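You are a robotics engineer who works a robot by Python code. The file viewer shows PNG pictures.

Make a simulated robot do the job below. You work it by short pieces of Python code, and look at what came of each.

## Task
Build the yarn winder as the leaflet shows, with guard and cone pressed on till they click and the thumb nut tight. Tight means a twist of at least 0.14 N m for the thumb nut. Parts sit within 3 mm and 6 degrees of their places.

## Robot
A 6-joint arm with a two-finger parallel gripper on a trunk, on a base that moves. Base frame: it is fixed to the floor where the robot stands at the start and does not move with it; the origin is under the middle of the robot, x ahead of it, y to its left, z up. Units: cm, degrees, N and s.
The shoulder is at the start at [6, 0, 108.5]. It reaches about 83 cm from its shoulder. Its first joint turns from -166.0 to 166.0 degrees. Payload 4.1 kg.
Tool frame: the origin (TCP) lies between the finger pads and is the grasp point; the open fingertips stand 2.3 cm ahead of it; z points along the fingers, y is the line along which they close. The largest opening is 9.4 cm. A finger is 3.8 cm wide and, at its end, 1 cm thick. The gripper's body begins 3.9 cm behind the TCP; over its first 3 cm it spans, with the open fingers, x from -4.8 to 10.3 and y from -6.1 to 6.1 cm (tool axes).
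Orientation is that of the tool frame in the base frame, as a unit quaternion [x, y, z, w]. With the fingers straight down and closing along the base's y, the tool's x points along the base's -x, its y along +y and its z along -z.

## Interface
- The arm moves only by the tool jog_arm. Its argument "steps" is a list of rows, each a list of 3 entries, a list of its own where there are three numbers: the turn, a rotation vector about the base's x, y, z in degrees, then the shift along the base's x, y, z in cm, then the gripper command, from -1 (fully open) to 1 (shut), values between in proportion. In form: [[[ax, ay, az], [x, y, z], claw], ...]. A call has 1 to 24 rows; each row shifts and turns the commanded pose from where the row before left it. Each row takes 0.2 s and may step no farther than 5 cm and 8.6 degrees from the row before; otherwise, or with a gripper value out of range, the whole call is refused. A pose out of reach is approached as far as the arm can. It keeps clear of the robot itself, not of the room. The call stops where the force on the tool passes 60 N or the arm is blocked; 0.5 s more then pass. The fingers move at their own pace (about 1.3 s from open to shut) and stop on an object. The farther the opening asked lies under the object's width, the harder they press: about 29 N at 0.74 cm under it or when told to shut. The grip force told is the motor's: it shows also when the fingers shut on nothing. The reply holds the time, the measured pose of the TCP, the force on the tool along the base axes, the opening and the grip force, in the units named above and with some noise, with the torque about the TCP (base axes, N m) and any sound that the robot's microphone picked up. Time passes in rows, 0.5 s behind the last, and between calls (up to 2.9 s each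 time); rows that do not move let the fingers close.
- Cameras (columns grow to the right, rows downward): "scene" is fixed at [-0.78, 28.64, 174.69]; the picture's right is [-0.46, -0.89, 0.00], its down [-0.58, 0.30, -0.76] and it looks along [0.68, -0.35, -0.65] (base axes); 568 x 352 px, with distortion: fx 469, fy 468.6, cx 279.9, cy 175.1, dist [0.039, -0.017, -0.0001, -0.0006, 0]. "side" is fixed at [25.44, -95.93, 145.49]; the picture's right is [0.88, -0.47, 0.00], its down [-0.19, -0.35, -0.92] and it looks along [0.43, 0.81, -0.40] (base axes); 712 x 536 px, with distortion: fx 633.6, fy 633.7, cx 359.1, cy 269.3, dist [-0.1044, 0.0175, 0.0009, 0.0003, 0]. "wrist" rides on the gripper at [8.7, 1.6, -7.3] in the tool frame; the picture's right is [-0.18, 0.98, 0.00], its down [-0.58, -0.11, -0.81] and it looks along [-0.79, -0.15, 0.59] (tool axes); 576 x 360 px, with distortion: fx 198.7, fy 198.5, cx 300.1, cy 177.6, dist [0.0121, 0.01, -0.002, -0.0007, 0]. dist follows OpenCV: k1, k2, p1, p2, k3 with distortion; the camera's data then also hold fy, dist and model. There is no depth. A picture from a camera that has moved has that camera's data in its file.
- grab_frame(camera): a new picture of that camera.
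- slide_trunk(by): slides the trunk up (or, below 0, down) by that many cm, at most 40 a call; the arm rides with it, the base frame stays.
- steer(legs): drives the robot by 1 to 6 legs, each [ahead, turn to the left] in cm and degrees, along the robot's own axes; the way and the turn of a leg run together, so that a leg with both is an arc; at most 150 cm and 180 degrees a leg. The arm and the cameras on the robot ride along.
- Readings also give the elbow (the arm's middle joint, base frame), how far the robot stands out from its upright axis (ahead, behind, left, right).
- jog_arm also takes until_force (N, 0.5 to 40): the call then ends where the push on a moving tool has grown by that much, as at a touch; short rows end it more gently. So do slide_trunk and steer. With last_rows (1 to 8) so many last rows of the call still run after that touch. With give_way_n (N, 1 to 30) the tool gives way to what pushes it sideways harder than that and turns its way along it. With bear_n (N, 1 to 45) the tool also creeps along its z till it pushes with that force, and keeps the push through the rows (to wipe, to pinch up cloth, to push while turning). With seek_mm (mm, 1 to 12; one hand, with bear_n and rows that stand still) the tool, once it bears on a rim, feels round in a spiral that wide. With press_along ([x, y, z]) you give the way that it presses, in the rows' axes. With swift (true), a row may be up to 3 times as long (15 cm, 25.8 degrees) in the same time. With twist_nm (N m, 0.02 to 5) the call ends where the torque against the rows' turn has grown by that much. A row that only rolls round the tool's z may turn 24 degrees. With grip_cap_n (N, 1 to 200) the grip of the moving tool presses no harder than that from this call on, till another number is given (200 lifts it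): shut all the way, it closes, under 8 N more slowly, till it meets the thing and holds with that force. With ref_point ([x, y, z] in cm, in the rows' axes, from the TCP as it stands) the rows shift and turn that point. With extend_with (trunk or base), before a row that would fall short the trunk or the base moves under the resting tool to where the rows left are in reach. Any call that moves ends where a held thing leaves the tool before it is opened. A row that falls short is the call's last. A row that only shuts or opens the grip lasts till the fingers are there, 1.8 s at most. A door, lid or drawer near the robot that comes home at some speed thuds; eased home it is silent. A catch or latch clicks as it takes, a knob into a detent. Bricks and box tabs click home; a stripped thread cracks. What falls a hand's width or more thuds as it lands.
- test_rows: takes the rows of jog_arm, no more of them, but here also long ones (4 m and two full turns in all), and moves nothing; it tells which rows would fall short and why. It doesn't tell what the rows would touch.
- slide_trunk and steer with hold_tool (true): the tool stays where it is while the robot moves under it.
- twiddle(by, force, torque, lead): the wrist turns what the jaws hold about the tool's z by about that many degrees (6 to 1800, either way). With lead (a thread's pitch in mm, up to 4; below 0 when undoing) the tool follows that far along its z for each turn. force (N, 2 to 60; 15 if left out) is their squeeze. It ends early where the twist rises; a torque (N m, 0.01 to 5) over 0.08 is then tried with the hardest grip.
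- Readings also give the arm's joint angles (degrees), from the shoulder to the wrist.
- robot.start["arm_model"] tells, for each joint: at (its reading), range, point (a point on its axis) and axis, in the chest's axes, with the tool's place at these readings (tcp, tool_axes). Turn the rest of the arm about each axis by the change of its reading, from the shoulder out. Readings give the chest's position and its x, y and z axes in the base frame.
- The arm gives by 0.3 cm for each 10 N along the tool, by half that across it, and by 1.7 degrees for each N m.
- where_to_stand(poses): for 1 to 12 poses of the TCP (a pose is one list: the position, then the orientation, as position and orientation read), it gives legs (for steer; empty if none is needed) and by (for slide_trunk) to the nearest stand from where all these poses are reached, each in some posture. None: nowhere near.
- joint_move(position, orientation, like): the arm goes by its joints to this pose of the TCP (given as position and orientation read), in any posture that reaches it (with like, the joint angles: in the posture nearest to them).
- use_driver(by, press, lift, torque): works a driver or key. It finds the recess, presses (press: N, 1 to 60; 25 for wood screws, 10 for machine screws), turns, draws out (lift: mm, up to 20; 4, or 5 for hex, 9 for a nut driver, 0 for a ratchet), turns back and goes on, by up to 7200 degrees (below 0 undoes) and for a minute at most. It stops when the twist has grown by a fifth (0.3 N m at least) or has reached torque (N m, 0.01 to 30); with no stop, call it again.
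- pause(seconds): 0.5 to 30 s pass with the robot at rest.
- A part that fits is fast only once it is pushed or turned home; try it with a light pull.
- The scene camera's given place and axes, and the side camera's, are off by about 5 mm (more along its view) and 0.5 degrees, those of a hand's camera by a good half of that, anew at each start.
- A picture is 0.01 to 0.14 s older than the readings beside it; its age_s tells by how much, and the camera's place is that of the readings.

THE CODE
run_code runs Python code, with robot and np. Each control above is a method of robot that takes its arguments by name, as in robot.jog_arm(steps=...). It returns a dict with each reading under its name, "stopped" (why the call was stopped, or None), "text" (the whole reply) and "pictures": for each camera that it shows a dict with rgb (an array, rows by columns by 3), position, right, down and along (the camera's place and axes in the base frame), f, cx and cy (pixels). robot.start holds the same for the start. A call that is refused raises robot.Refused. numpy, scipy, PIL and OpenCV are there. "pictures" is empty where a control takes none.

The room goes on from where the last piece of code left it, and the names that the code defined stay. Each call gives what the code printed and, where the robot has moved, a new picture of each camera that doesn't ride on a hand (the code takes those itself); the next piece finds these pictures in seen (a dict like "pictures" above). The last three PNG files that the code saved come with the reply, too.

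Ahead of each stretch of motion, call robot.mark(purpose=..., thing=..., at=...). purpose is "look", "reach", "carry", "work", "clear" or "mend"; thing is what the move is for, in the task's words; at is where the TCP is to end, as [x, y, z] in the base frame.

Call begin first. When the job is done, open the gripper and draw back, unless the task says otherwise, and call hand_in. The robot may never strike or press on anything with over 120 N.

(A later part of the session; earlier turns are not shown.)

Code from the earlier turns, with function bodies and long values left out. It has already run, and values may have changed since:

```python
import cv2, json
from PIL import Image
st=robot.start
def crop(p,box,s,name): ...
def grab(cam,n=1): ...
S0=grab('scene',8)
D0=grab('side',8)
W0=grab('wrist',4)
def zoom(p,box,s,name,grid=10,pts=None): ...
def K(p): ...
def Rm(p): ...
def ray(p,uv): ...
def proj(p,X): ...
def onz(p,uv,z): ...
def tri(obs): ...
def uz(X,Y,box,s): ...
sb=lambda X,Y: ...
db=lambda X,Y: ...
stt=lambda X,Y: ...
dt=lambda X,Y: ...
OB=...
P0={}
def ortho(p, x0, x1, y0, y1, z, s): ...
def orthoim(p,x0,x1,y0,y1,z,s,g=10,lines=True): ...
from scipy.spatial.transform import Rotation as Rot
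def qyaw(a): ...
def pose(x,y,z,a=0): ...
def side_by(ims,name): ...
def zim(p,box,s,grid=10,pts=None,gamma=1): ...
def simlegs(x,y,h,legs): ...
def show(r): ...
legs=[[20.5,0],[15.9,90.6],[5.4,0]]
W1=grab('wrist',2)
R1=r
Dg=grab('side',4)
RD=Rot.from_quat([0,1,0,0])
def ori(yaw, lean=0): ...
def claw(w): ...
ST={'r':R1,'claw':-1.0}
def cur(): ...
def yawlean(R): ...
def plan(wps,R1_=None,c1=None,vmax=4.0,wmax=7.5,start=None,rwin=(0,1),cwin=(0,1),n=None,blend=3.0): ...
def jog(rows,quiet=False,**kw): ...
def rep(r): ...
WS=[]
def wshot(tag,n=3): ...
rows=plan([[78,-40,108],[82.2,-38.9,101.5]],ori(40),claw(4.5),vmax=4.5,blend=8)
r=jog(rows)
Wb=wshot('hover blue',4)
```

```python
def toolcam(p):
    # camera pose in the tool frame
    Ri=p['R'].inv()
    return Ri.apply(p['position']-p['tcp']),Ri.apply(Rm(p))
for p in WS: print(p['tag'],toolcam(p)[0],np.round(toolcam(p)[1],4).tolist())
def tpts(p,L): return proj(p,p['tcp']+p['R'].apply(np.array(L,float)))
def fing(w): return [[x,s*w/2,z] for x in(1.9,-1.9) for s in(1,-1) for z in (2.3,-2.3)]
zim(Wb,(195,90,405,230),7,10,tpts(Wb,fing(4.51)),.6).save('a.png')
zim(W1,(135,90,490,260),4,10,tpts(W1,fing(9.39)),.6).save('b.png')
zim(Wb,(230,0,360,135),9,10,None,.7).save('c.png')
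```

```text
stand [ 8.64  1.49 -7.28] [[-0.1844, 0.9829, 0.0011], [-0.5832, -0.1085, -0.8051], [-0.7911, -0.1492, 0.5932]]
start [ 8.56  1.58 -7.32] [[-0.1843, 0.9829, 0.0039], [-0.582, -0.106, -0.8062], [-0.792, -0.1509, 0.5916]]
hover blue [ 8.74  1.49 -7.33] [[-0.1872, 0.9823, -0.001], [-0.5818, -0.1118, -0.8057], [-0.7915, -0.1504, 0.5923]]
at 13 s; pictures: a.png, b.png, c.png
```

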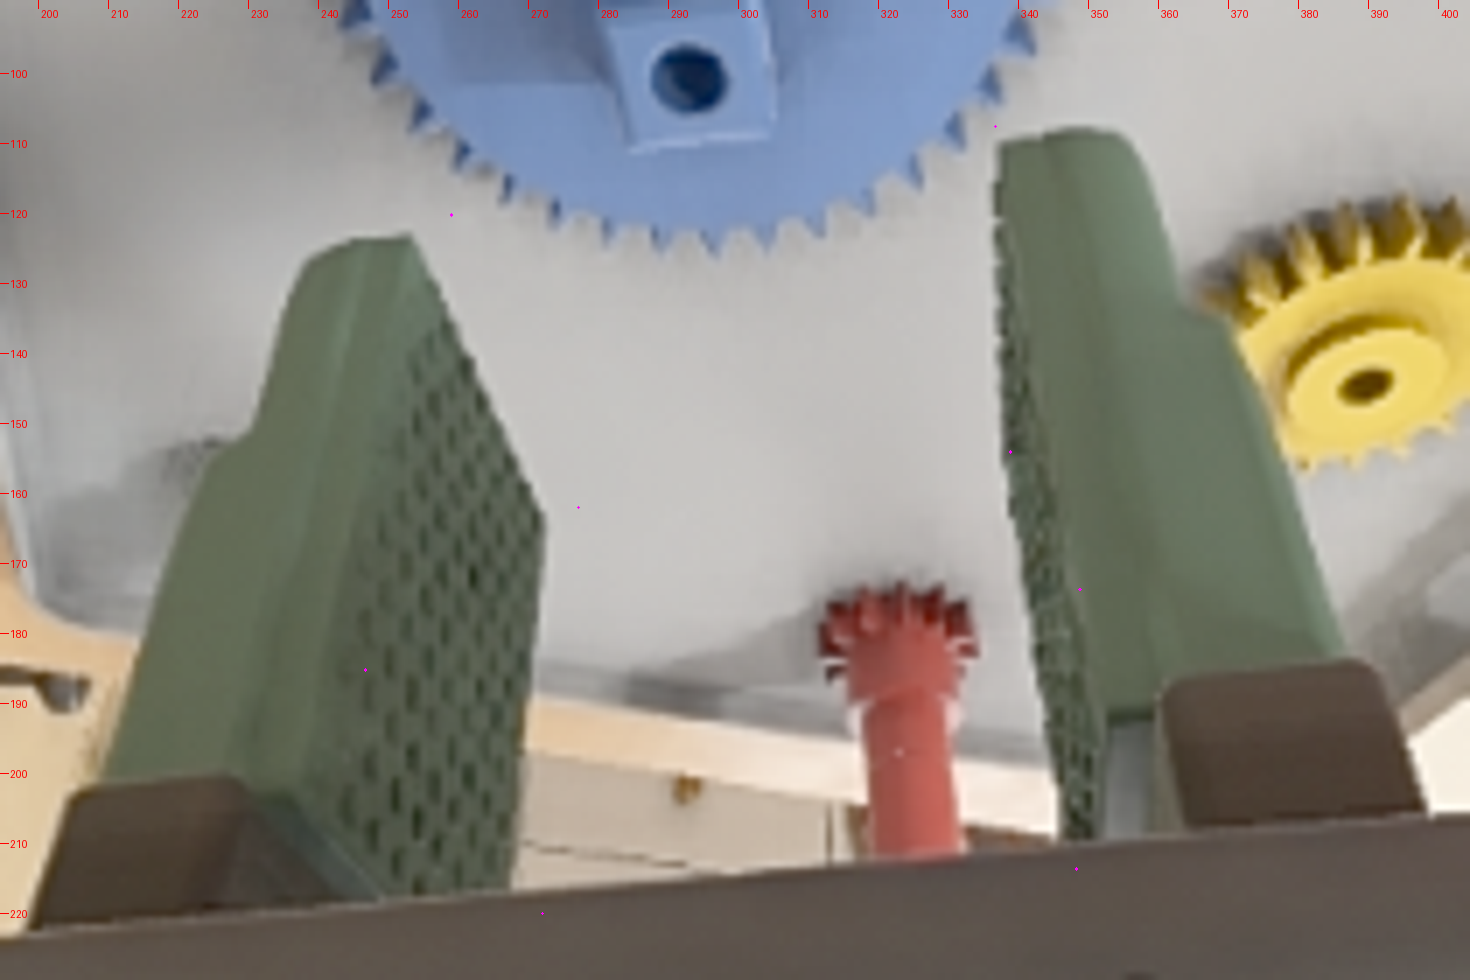

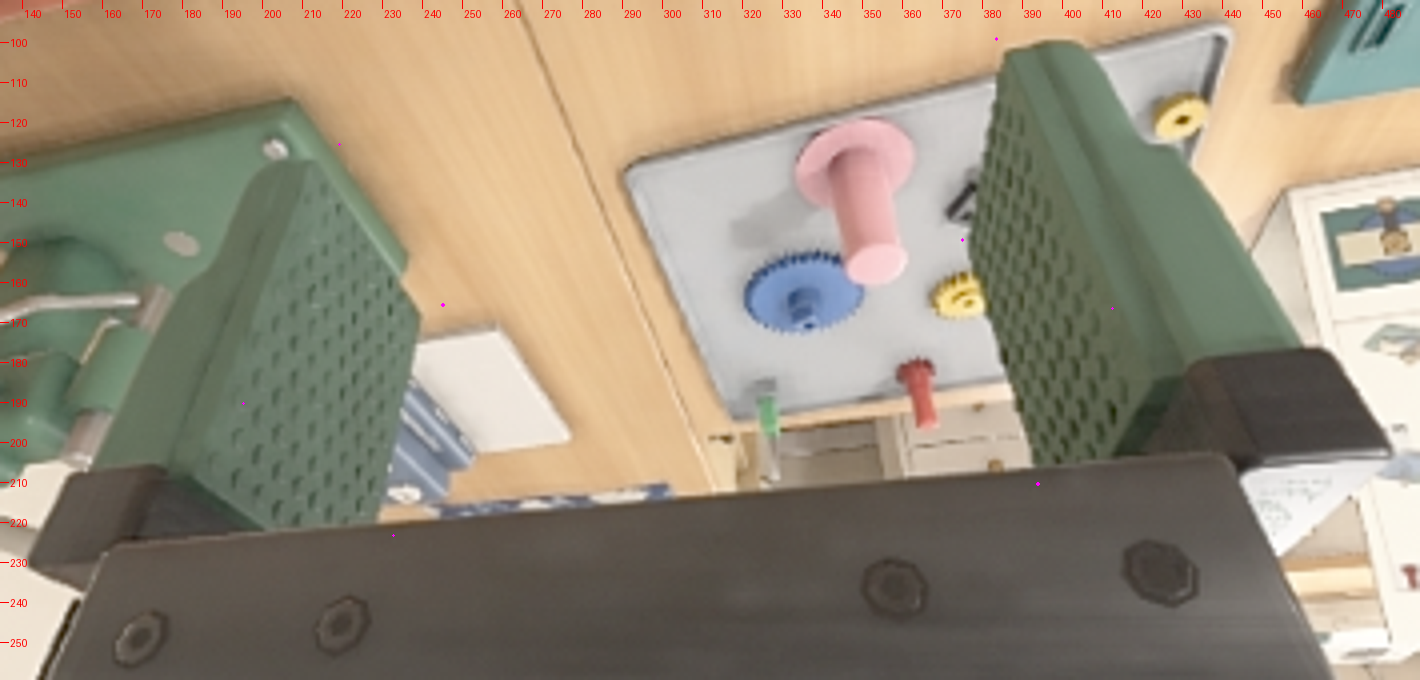

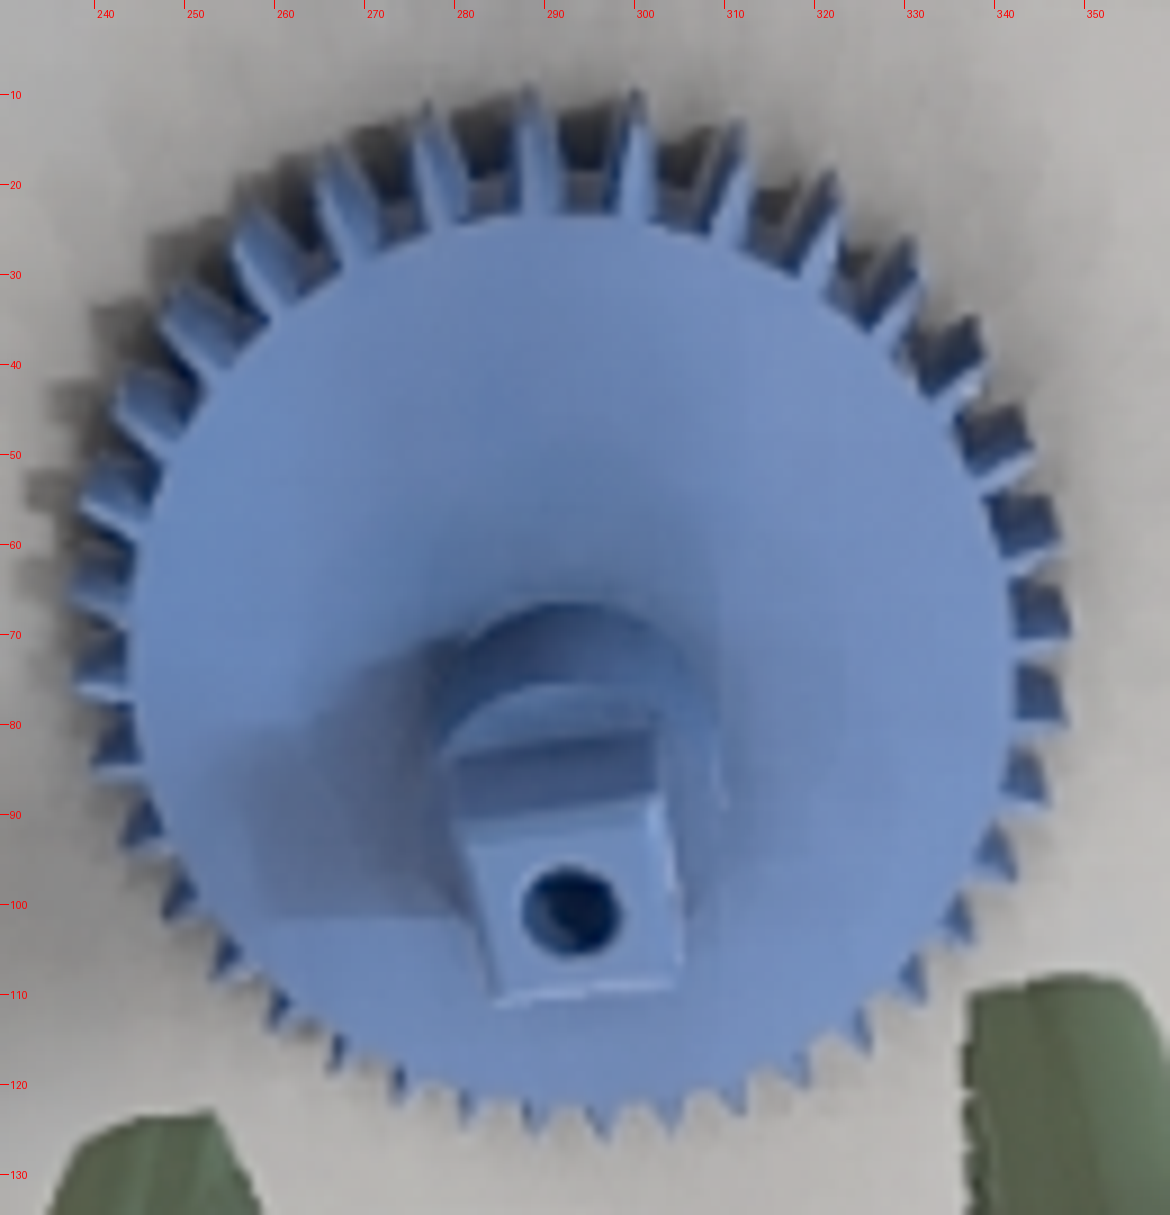

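```python
for i in range(2):
    r=robot.pause(seconds=0.5);p=grab('wrist')
    print(r['position'],r['orientation'],r['wrist_force'],p['position'],p['along'].tolist(),p['right'].tolist())
print(Wb['position'],Wb['along'].tolist(),Wb['right'].tolist())
zim(Wb,(360,0,576,210),6,10,None,.8).save('a.png')
zim(W1,(280,40,576,215),5,10,None,1).save('b.png')
zim(W0,(240,115,480,220),6,10,None,1).save('c.png')
```

```text
[82.36, -38.73, 101.53] [-0.341, 0.94, 0.0, -0.003] [0.0, -0.5, 0.4] [ 74.74 -43.17 108.91] [0.7004, 0.3914, -0.5969] [-0.4894, 0.872, -0.0025]
[82.36, -38.73, 101.53] [-0.341, 0.94, 0.0, -0.003] [0.1, -0.2, 0.1] [ 74.73 -43.17 108.92] [0.7004, 0.3913, -0.597] [-0.4894, 0.8721, -0.0025]
[ 74.77 -43.15 108.88] [0.6995, 0.3917, -0.5976] [-0.49, 0.8717, -0.002]
at 14 s; pictures: scene, side, a.png, b.png, c.png
```

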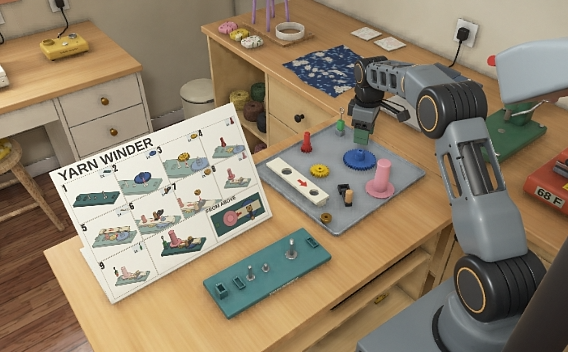

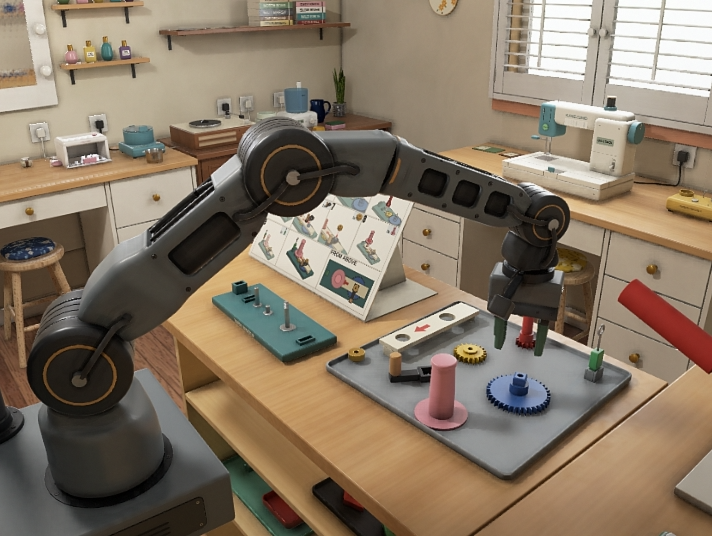

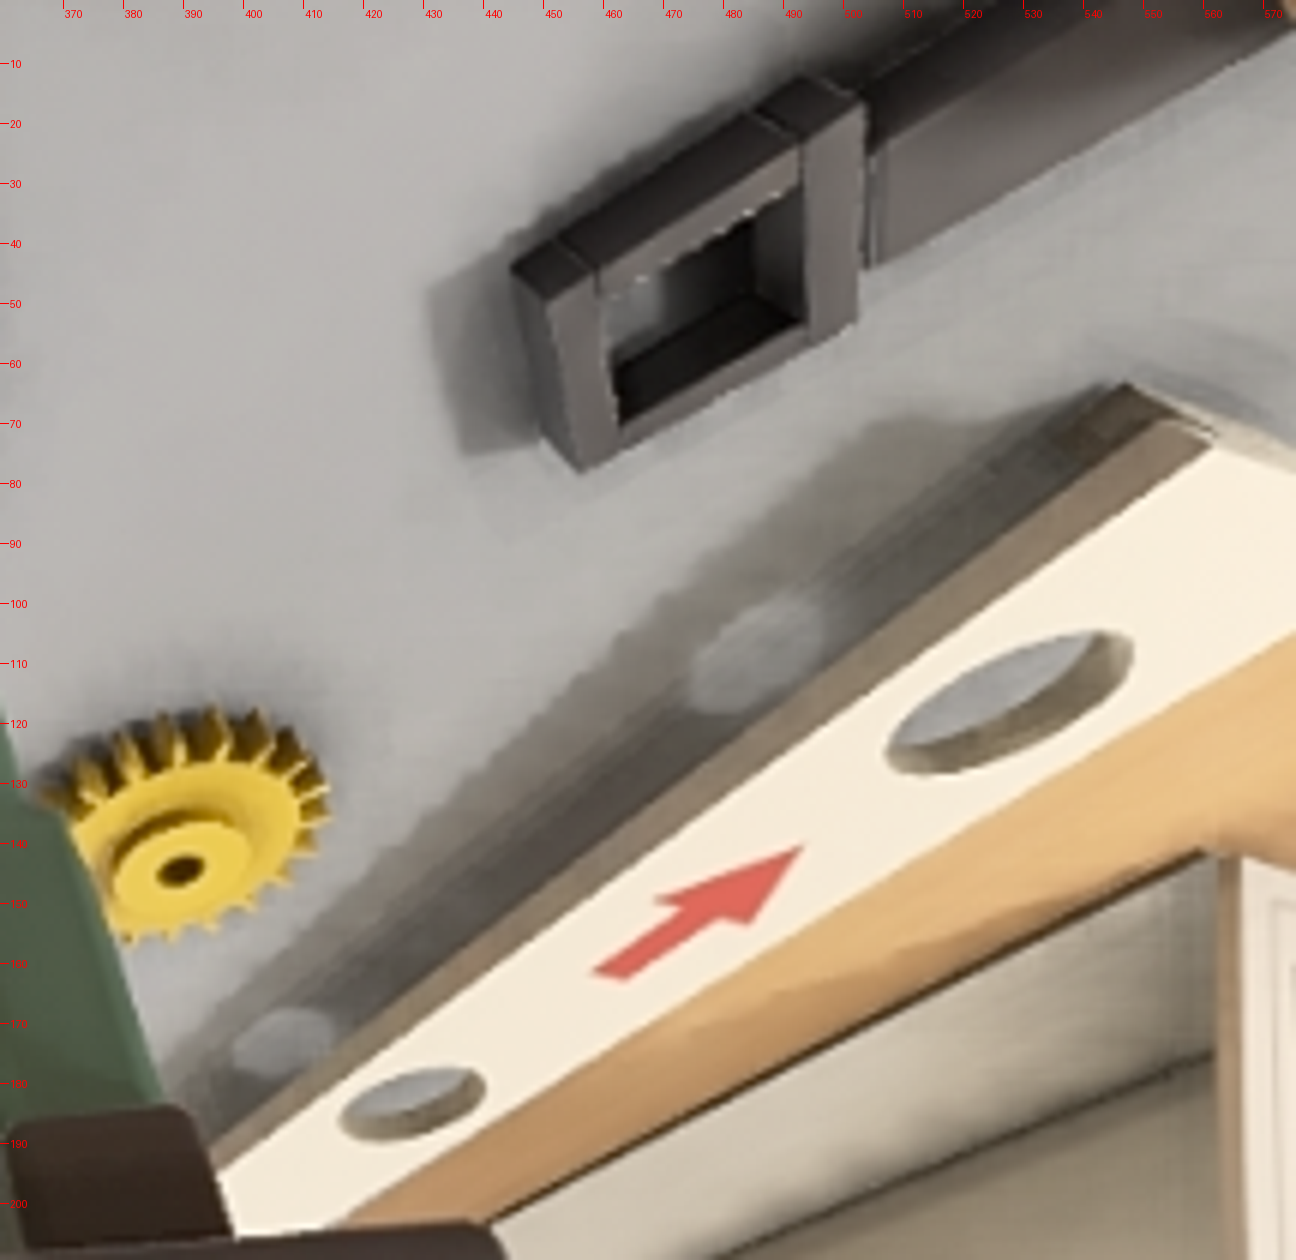

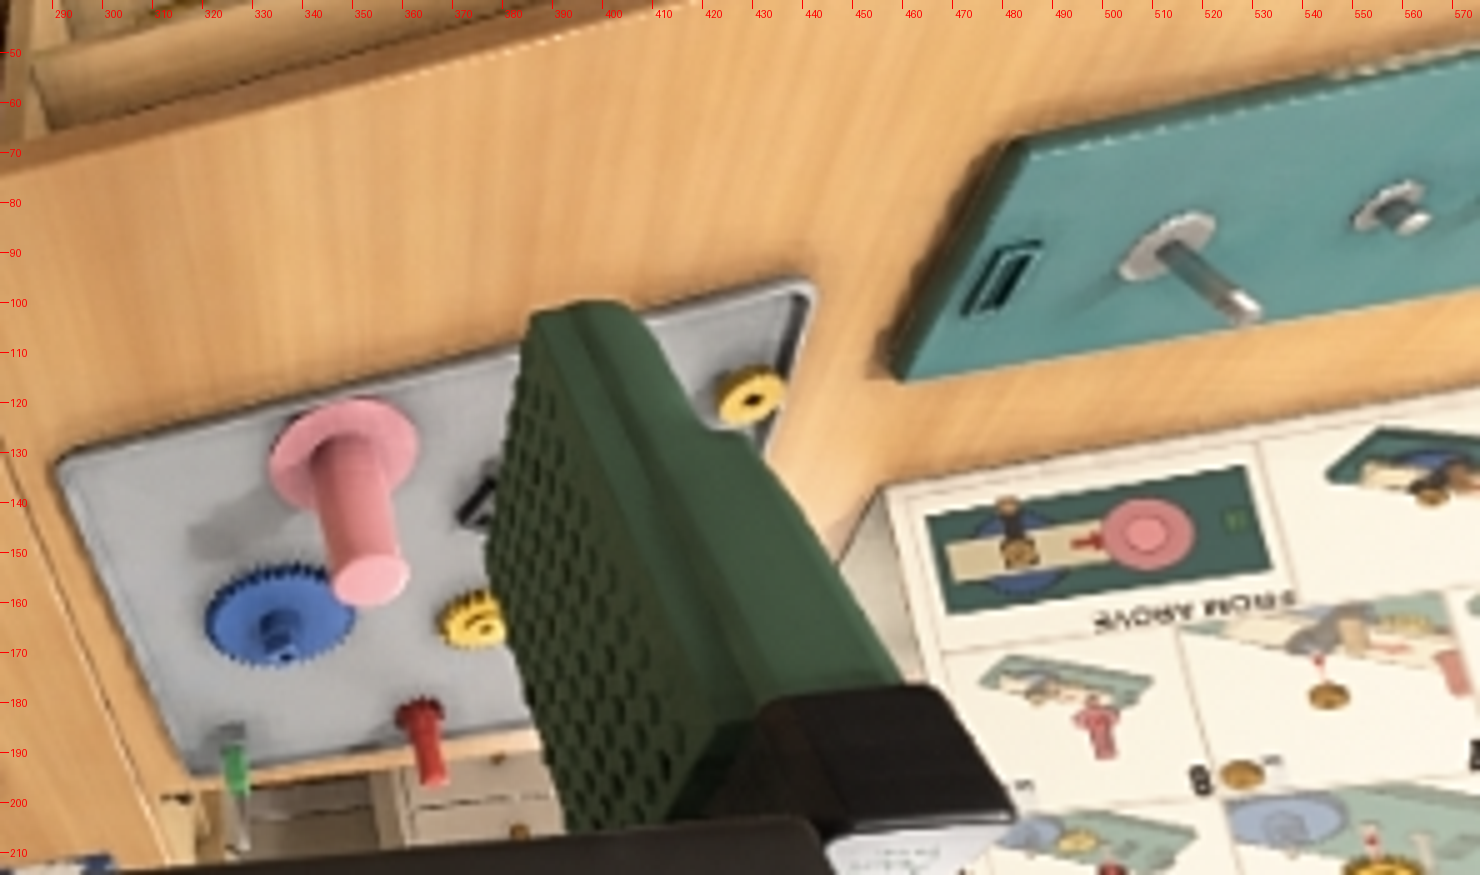

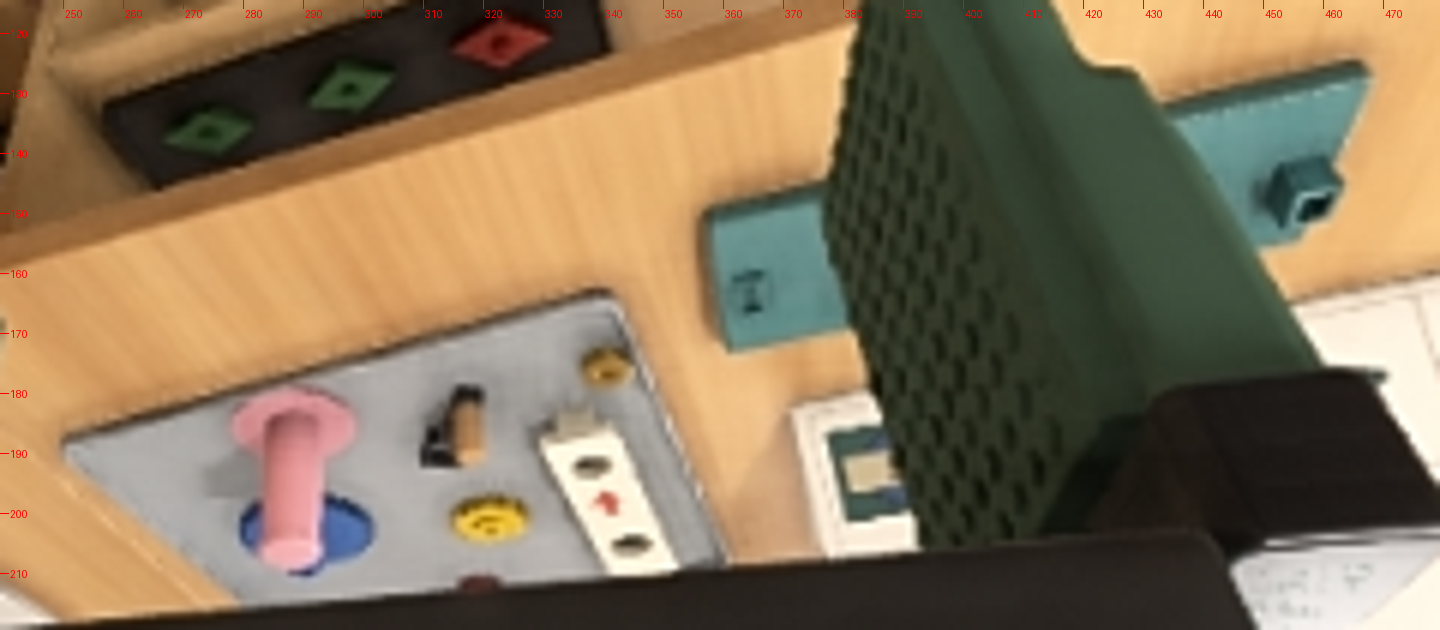

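```python
from scipy.optimize import least_squares
# nominal mount from the pictures' own data
def nominal():
    T=np.mean([toolcam(p)[0] for p in WS],0);M=np.mean([toolcam(p)[1] for p in WS],0)
    u,_,vt=np.linalg.svd(M);return np.clip(T,[8.65,1.55,-7.35],[8.75,1.65,-7.25]),u@vt
TN,MN=nominal()
def ortho_R(M):
    u,_,vt=np.linalg.svd(M);return u@vt
def corr(p,x):
    # x: shift (camera axes), turn (camera axes, degrees)
    q=dict(p);M=ortho_R(Rm(p));q['position']=p['position']+x[:3]@M
    M2=Rot.from_rotvec(x[3:6],degrees=True).as_matrix().T@M
    q['right'],q['down'],q['along']=M2;return q
TC=dict(W1);TC['position']=TN;TC['right'],TC['down'],TC['along']=MN
OBS=[] # (view, name, uv, sigma)
VIEWS={'S':S0,'D':D0,'W0':W0,'W1':W1,'Wb':Wb}
for k,(a,b) in OB.items():
    sg=1.0 if k[:2] in('tr','lf') else .6 if k[0] in 'cg' and k[:2]!='gh' else .35
    OBS+= [('S',k,np.array(a,float),sg),('D',k,np.array(b,float),sg)]
def add(v,box,s,d,sg=.35):
    for k,xy in d.items(): OBS.append((v,k,uz(xy[0],xy[1],box,s),xy[2] if len(xy)>2 else sg))
add('Wb',(360,0),6,dict(yeltop=(180,871),gh2=(1009,702,.8),gh1=(413,1104,.5),g3=(1213,449,1.5)))
add('Wb',(230,0),9,dict(bluetop=(572,911)))
add('W1',(280,40),5,dict(Ltop=(1246,312,.6),Lfoot=(1167,246),Stop=(1413,221,.6),Sfoot=(1389,206,.5),slotR=(1002,278,.6),nuttop=(753,399),conetop=(369,577),yeltop=(484,627),bluetop=(285,656),redtop=(433,777,.5),cFR=(901,383,.8),cNR=(1027,155,.8),lf3=(885,487,1)))
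add('W0',(240,115),6,dict(nuttop=(606,370),gh2=(592,465),gh1=(631,543),yeltop=(490,523),conetop=(291,552),sock=(1311,206),cFR=(729,352,.6),cNL=(1371,79,.8),cNR=(707,222,.8)))
FO=[(1,-1,4.51,uz(411,233,(195,90),7)),(-1,-1,4.51,uz(546,517,(195,90),7)),(1,1,4.51,uz(999,143,(195,90),7)),
    (1,-1,9.39,uz(305,160,(135,90),4)),(-1,-1,9.39,uz(421,317,(135,90),4)),(1,1,9.39,uz(1003,53,(135,90),4)),(-1,1,9.39,uz(969,242,(135,90),4))]
BO=[uz(x,y,(135,90),4) for x,y in[(141,638),(342,625),(895,588),(1160,573)]]
def fproj(p,X):
    c=(np.atleast_2d(X)-p['position'])@Rm(p).T
    xn=c[:,0]/c[:,2];yn=c[:,1]/c[:,2];r2=xn**2+yn**2;k1,k2,p1,p2,k3=p['dist'];f=1+k1*r2+k2*r2**2
    return np.stack([(xn*f+2*p1*xn*yn+p2*(r2+2*xn**2))*p['f']+p['cx'],(yn*f+p1*(r2+2*yn**2)+2*p2*xn*yn)*p['fy']+p['cy']],1)
CAL={'S':np.zeros(6),'D':np.zeros(6),'W':np.zeros(6)};PT=dict(P0);DV={}
def BA(verbose=True,extra=None):
    names=sorted({o[1] for o in OBS});wv=[v for v in VIEWS if v[0]=='W' and any(o[0]==v for o in OBS)]
    for n in names:
        if n not in PT: PT[n]=tri([(VIEWS[o[0]],o[2]) for o in OBS if o[1]==n])[0]
    x0=np.r_[CAL['S'],CAL['D'],CAL['W'],1.9,0.05,2.3,2.3,-4.7,2.3,4.2,np.zeros(6*len(wv)),np.concatenate([PT[n] for n in names])]
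    byv={v:[o for o in OBS if o[0]==v] for v in VIEWS}
    def un(x):
        cams={}
        for v in VIEWS:
            if v[0]=='W':
                if v in wv: i=wv.index(v);cams[v]=corr(VIEWS[v],x[12:18]+x[25+6*i:31+6*i])
            else: cams[v]=corr(VIEWS[v],x[0:6] if v[0]=='S' else x[6:12])
        return cams,dict(zip(names,x[25+6*len(wv):].reshape(-1,3)))
    def f(x):
        cams,P=un(x);res=[]
        for v,os_ in byv.items():
            if os_: res.append(((fproj(cams[v],np.array([P[o[1]] for o in os_]))-np.array([o[2] for o in os_]))/np.array([o[3] for o in os_])[:,None]).ravel())
        tc=corr(TC,x[12:18]);a,d,zt,xb,zb,y1,y2=x[18:25]
        res.append(((fproj(tc,np.array([[sx*a,sy*(w/2+d),zt] for sx,sy,w,_ in FO]))-np.array([o[3] for o in FO]))/.7).ravel())
        res.append(((fproj(tc,np.array([[xb,y,zb] for y in(-y2,-y1,y1,y2)]))-np.array(BO))/.5).ravel())
        pr=np.array([.5,.5,.8,.5,.5,.5])
        res+=[x[0:6]/pr,x[6:12]/pr,x[12:18]/np.array([.3,.3,.4,.3,.3,.3]),(x[18:23]-[1.9,0.05,2.3,2.3,-4.7])/[.1,.1,.1,.3,.5],x[25:25+6*len(wv)]/np.tile([.03,.03,.03,.06,.06,.06],len(wv))]
        if extra: res.append(extra(P))
        return np.concatenate(res)
    s=least_squares(f,x0,loss='soft_l1',f_scale=2);x=s.x
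    sd=np.sqrt(np.diag(np.linalg.inv(s.jac.T@s.jac)))
    CAL['S'],CAL['D'],CAL['W']=x[0:6],x[6:12],x[12:18];cams,P=un(x);PT.update(P)
    for i,v in enumerate(wv):DV[v]=x[25+6*i:31+6*i]
    if verbose:
        print('cost',s.cost,'S',x[:6],'D',x[6:12]);print('W',x[12:18],'sd',sd[12:18],'fing',x[18:25],'cam in tool',corr(TC,x[12:18])['position'])
        for v in byv:
            print(v,DV.get(v,''),[(o[1],np.round(fproj(cams[v],P[o[1]])[0]-o[2],1).tolist()) for o in byv[v] if np.abs(fproj(cams[v],P[o[1]])[0]-o[2]).max()>2*o[3]])
    return dict(zip(names,sd[25+6*len(wv):].reshape(-1,3)))
sd=BA()
for k in['bluetop','yeltop','Ltop','Lfoot','Sfoot','Stop','Mfoot','Mtop','cFL','cFR','cNR','cNL']:print(k,PT[k],sd[k])
def C(p): return corr(p,CAL['W'] if p['f']<300 else CAL['S'] if p['f']<500 else CAL['D'])
def tpose(p):
    # TCP pose implied by the picture's camera data
    R=ortho_R(Rm(p)).T@MN
    return p['position']-R@TN,Rot.from_matrix(R)
print(tpose(Wb)[0],yawlean(tpose(Wb)[1]))
side_by([orthoim(C(Wb),77,88,-44.5,-33.5,PT['bluetop'][2],70,1,False),orthoim(C(Wb),77,88,-44.5,-33.5,91.9,70,1,False)],'a.png')
```

```text
cost 25.284822153093685 S [-0.01  0.01  0.24  0.09 -0.18 -0.  ] D [ 0.13  0.23 -0.7   0.01  0.19  0.3 ]
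W [ 0.04 -0.31  0.44 -0.35  0.36  0.08] sd [0.03 0.08 0.15 0.11 0.1  0.1 ] fing [ 1.81  0.08  2.26  2.47 -4.77  2.21  4.02] cam in tool [ 8.47  1.56 -6.8 ]
S  []
D  []
W0 [-0.    0.   -0.   -0.01 -0.01  0.01] []
W1 [ 0.01  0.   -0.   -0.01  0.03 -0.  ] []
Wb [-0.   -0.   -0.    0.01 -0.   -0.  ] []
bluetop [ 82.98 -39.04  94.26] [0.11 0.07 0.19]
yeltop [ 83.75 -26.31  91.98] [0.1  0.11 0.18]
Ltop [60.3  -5.01 96.81] [0.12 0.13 0.17]
Lfoot [60.29 -4.99 91.95] [0.12 0.13 0.18]
Sfoot [59.26  1.92 91.99] [0.12 0.14 0.18]
Stop [59.27  1.92 93.29] [0.12 0.14 0.18]
Mfoot [58.67  5.84 91.94] [0.14 0.15 0.19]
Mtop [58.72  5.86 95.42] [0.14 0.15 0.19]
cFL [62.54 15.34 91.64] [0.18 0.19 0.24]
cFR [ 66.71 -11.44  91.64] [0.14 0.14 0.2 ]
cNR [ 56.08 -13.07  91.62] [0.13 0.14 0.19]
cNL [52.07 13.75 91.53] [0.17 0.17 0.23]
[ 82.35 -38.8  101.51] (np.float64(40.02), np.float64(-0.38), np.float64(-0.03))
at 14 s; pictures: a.png
```

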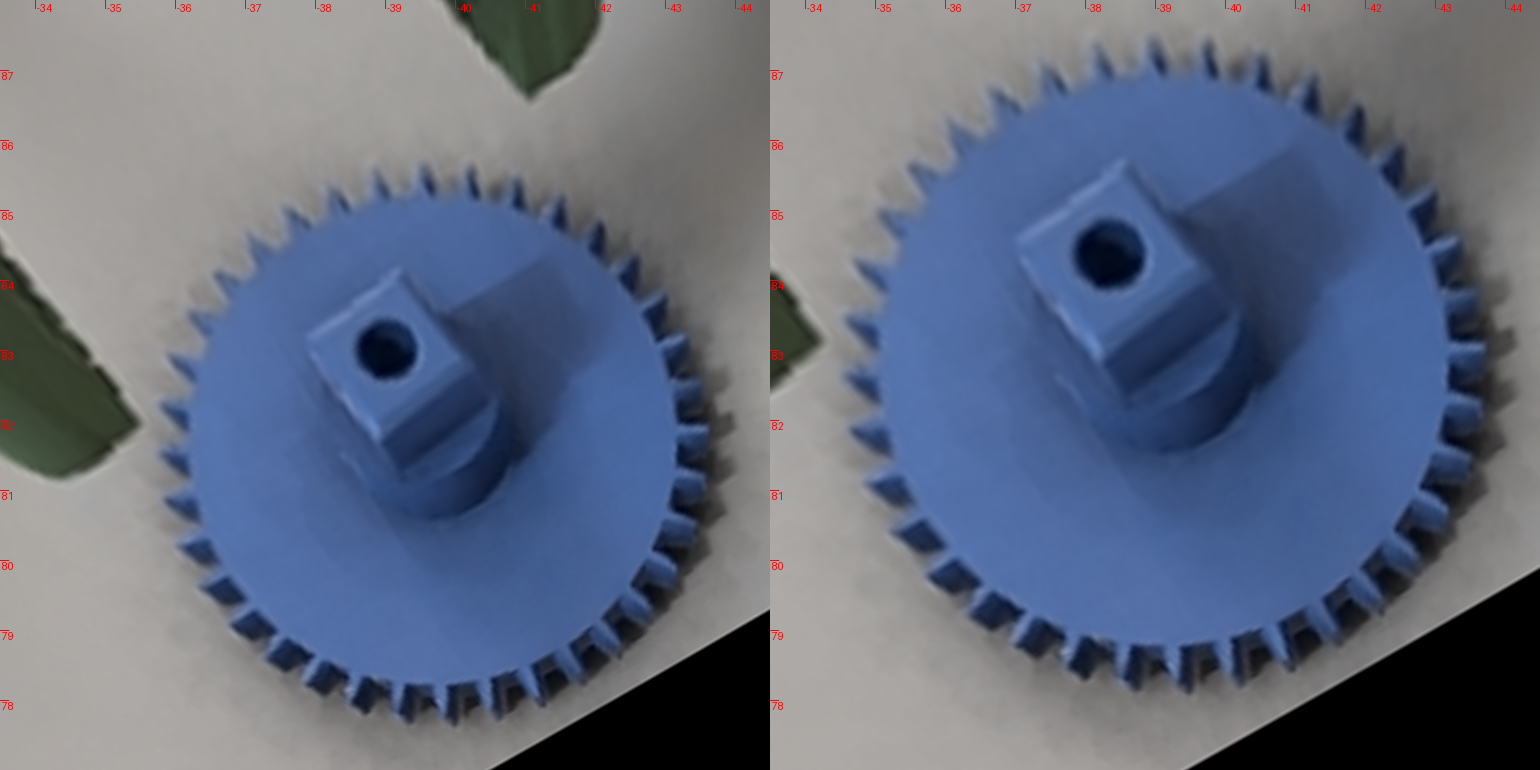

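```python
def cur():
    p=robot.grab_frame(camera='wrist')['pictures']['wrist'];return tpose(p)
def wshot(tag,n=3):
    p=grab('wrist',n);p['tcp'],p['R']=np.array(ST['r']['position'],float),Rot.from_quat(ST['r']['orientation']);p['tag']=tag;p['w']=ST['r']['grip_width'];WS.append(p);VIEWS[tag]=p
    a,b=tpose(p);print(tag,'tcp by camera data',a,np.array(yawlean(b)));return p
Z=[0,0,0]
print(cur()[0])
rows=plan([[82.95,-39.03,98.5],[82.98,-39.04,95.5]],ori(36.2),claw(3.4),vmax=2,rwin=(0,.7))
r=jog(rows)
Wb2=wshot('Wb2')
print(tri([(C(Wb),uz(572,911,(230,0),9))]*1+[(C(D0),OB['bluetop'][1])]))
zim(Wb2,(200,30,400,230),6,10,[proj(C(Wb2),PT['bluetop'])],.7).save('a.png')
```

```text
[ 82.32 -38.83 101.56]
time: 15.6 | position: [82.99, -39.27, 95.42] | wrist_force: [-1.0, -0.1, 0.2] | wrist_torque: [0.04, 0.01, 0.01] | grip_width: 3.87 | grip_force: 0.0 | joint angles: [19.9, 49.9, 0.0, 68.1, 0.0, 61.8, -48.3] | joints allow a turn about the tool's z of: [220.0, -120.0] | yaw,lean,roll (np.float64(36.36), np.float64(0.22), np.float64(0.07))
Wb2 tcp by camera data [ 82.94 -39.04  95.53] [36.37  0.21  0.04]
(array([ 83.01, -39.02,  94.22]), [array([ 0.04, -0.02]), array([ 0.02, -0.01])])
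at 16 s; pictures: scene, side, a.png
```

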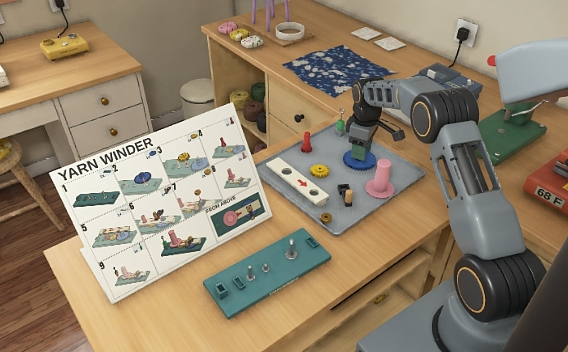

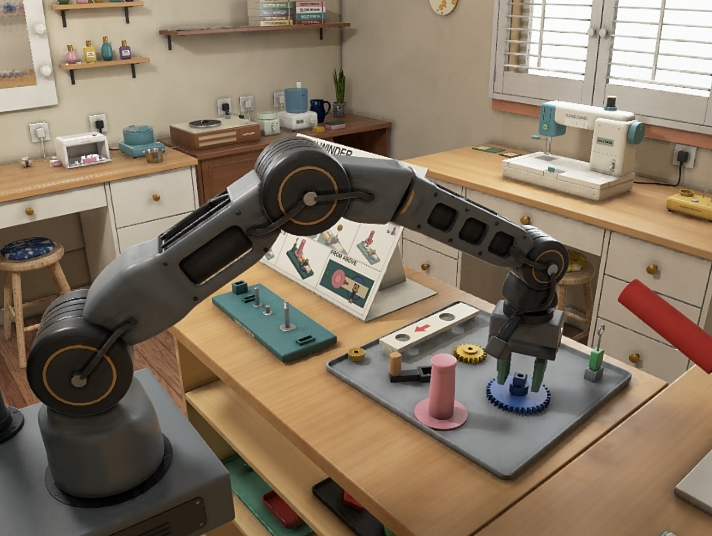

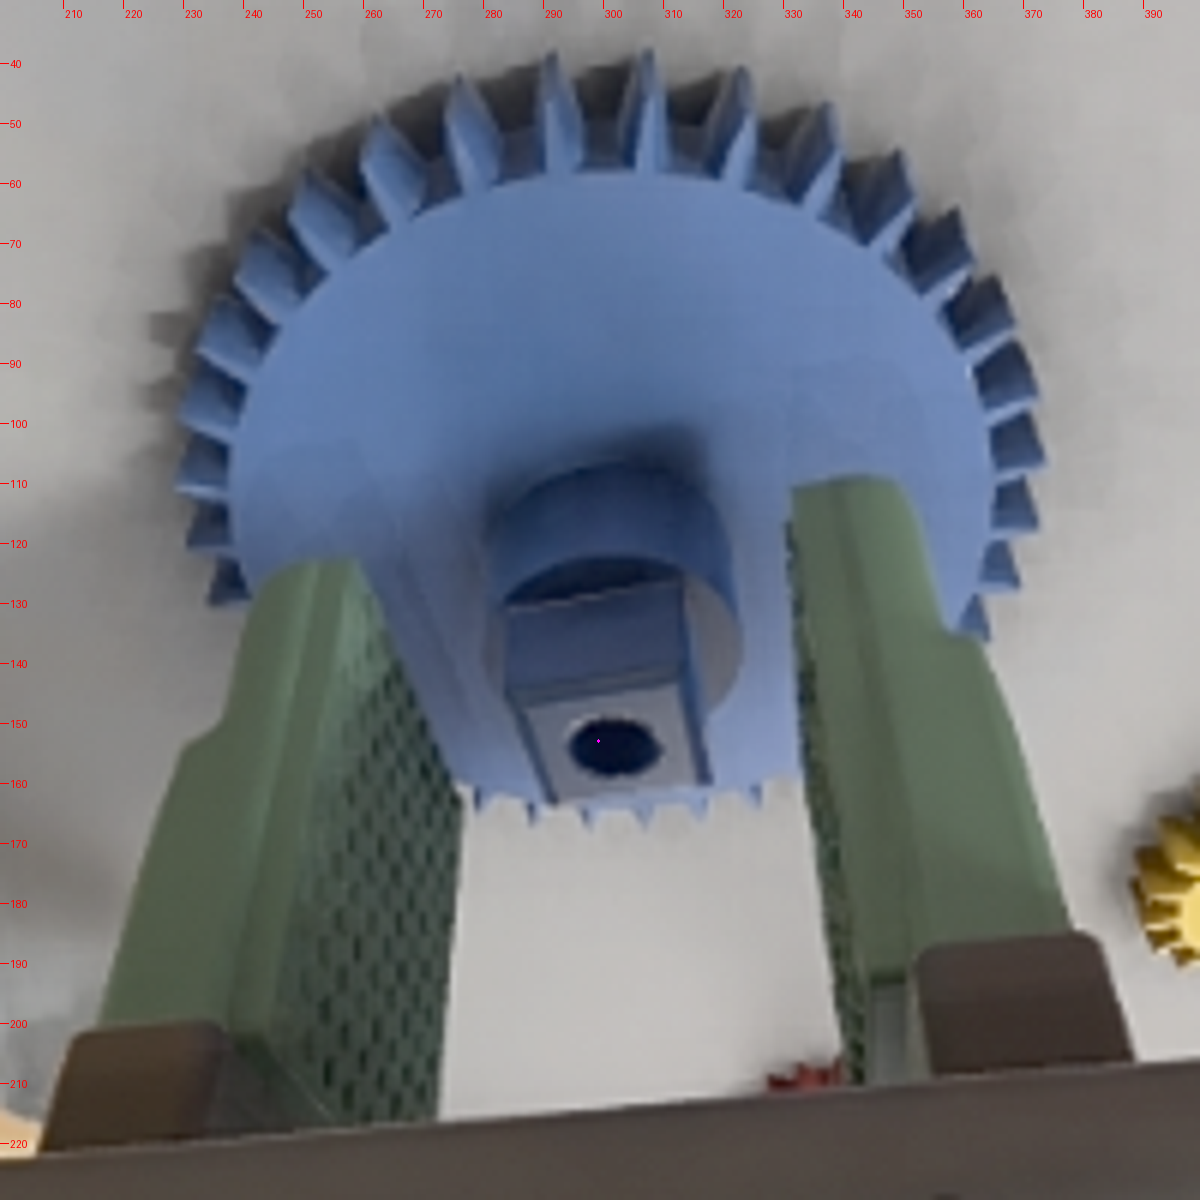

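```python
def blob(p,uv,rad,dark=True,ch=None,thr=None):
    a=p['rgb'].astype(float);g=a.mean(2) if ch is None else ch(a)
    x0,y0=int(round(uv[0]))-rad,int(round(uv[1]))-rad
    sub=cv2.resize(g[y0:y0+2*rad+1,x0:x0+2*rad+1],None,fx=8,fy=8,interpolation=cv2.INTER_CUBIC)
    if not dark: sub=-sub
    if thr is None: thr=(np.percentile(sub,5)+np.percentile(sub,70))/2
    n,lab,stt_,cen=cv2.connectedComponentsWithStats((sub<thr).astype(np.uint8))
    c=np.array(sub.shape[::-1])/2
    i=1+np.argmin([np.linalg.norm(cen[j]-c)+(1e3 if stt_[j,4]<60 else 0) for j in range(1,n)])
    return (cen[i]+.5)/8-.5+[x0,y0]
Wb3=wshot('Wb3')
print(blob(Wb2,(301.5,154),10),blob(Wb3,(301.5,154),10),blob(Wb,(293,100.7),8))
print(proj(C(Wb2),PT['bluetop']),proj(C(Wb3),PT['bluetop']))
```

```text
Wb3 tcp by camera data [ 82.94 -39.04  95.53] [36.37  0.21  0.04]
[301.88 154.15] [301.89 154.15] [293.12 100.91]
[299.28 153.03] [299.28 153.03]
at 16 s; pictures: none, as the robot has not moved
```

```python
r=jog([[Z,Z,1.0]])
Wb4=wshot('Wb4')
zim(Wb4,(200,30,400,230),6,10,None,.7).save('a.png')
```

```text
time: 16.4 | position: [82.98, -39.27, 95.41] | wrist_force: [-1.9, 0.2, 0.1] | mean force: [-0.23, -0.06, 0.16] | wrist_torque: [-0.02, 0.0, 0.01] | grip_width: 1.77 | grip_force: 29.3 | joint angles: [19.9, 49.9, 0.0, 68.1, 0.0, 61.8, -48.4] | joints allow a turn about the tool's z of: [220.0, -120.0] | yaw,lean,roll (np.float64(36.36), np.float64(0.36), np.float64(-0.0))
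Wb4 tcp by camera data [ 82.94 -39.04  95.52] [36.39  0.26 -0.01]
at 16 s; pictures: scene, side, a.png
```

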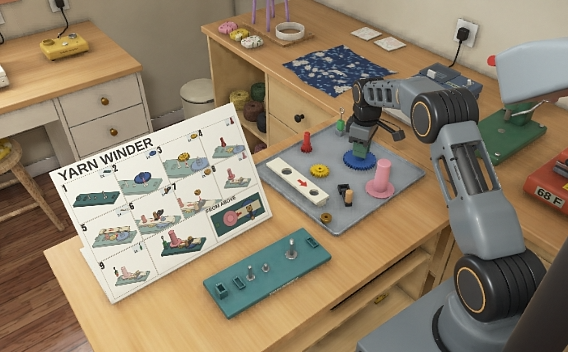

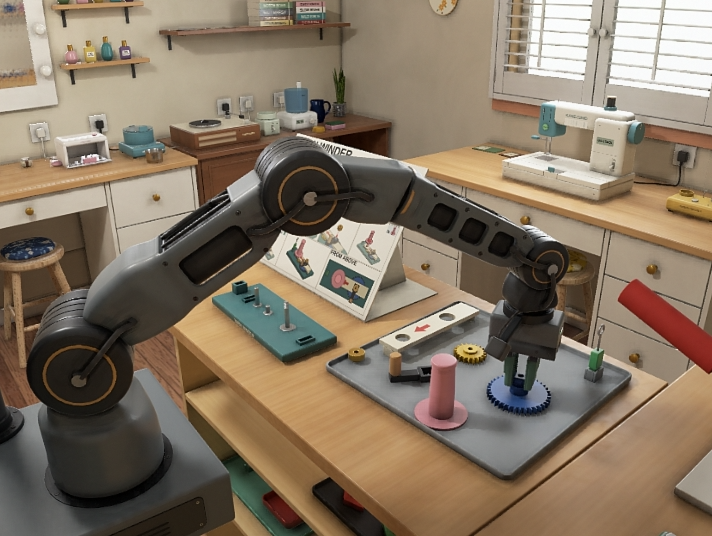

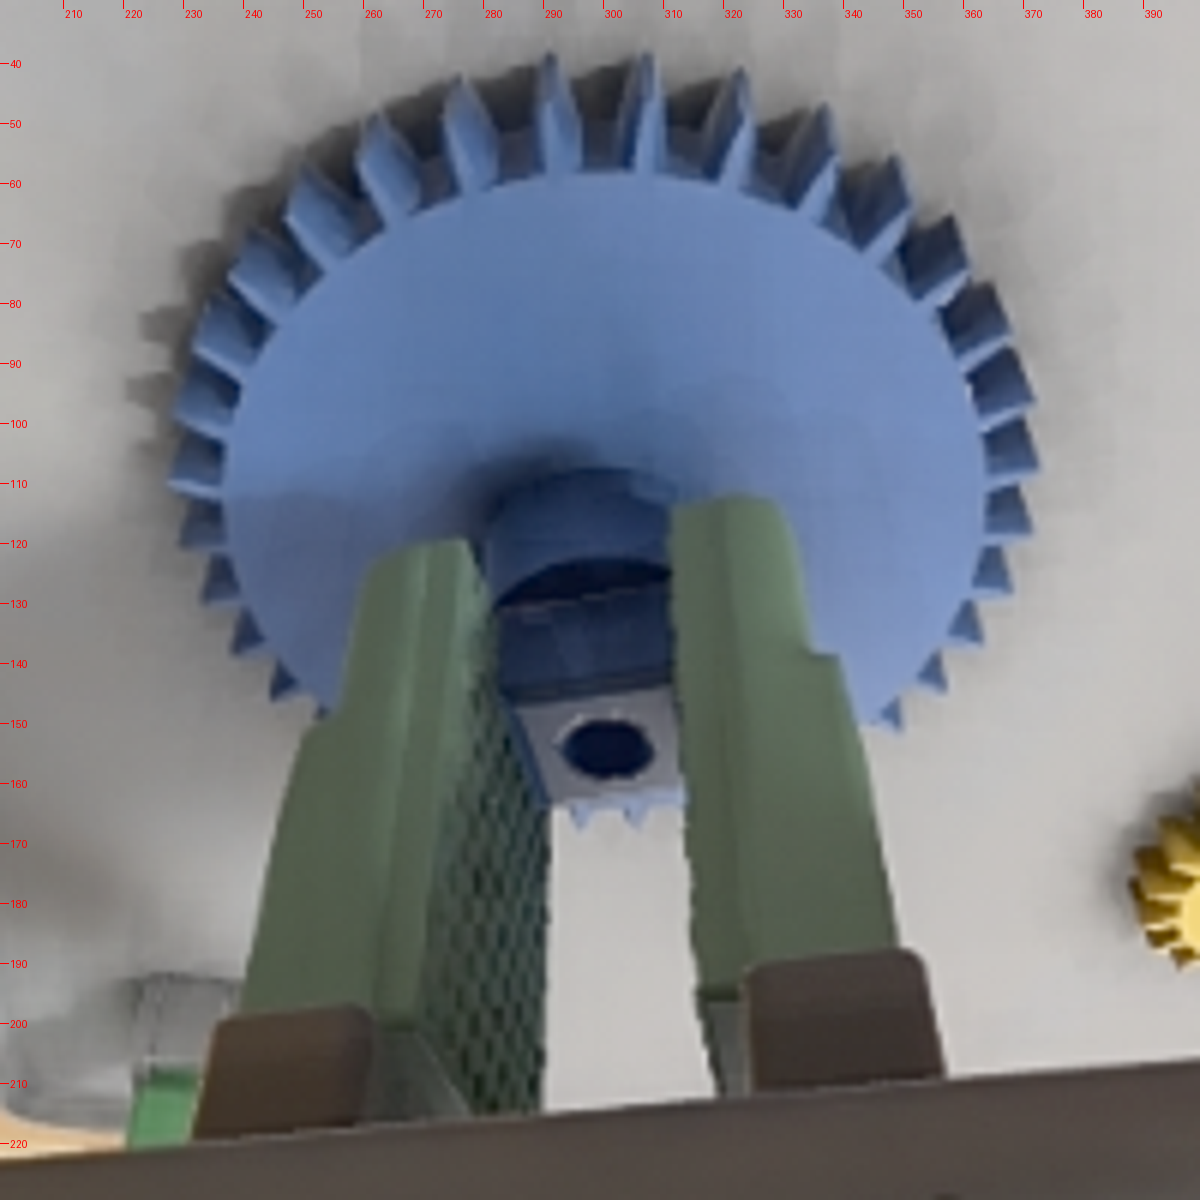

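```python
robot.mark(purpose='carry',thing='blue gear',at=[60.3,-5.0,96.9])
rows=plan([[82.9,-39,103.5],[62,-7.5,104],[60.3,-5.0,102.7]],ori(8.6),vmax=4,rwin=(.15,.9),blend=5)
r=jog(rows)
Wc=wshot('Wc',4);Dc=grab('side',4);Sc=grab('scene',4)
ks=['Ltop','Lfoot','Stop','Sfoot','Mtop','Mfoot','sock','slotR','cFL','cFR','cNR','cNL']
zim(Wc,(130,0,576,220),3.4,20,proj(C(Wc),[PT[k] for k in ks]),.8).save('a.png')
side_by([zim(Dc,(235,240,345,365),7,10,proj(C(Dc),[PT[k] for k in ks])),zim(Sc,(240,190,340,300),7,10,proj(C(Sc),[PT[k] for k in ks]))],'b.png')
```

```text
time: 20.0 | position: [60.16, -5.02, 102.48] | wrist_force: [-0.3, 0.1, -0.6] | wrist_torque: [0.04, 0.03, 0.0] | grip_width: 1.77 | grip_force: 28.7 | joint angles: [-25.5, 14.5, 0.0, 112.9, -0.1, 52.7, 24.8] | joints allow a turn about the tool's z of: [140.0, -190.0] | yaw,lean,roll (np.float64(8.6), np.float64(-0.0), np.float64(0.0))
Wc tcp by camera data [ 60.24  -4.83 102.63] [8.71 0.21 0.01]
at 20 s; pictures: scene, side, a.png, b.png
```

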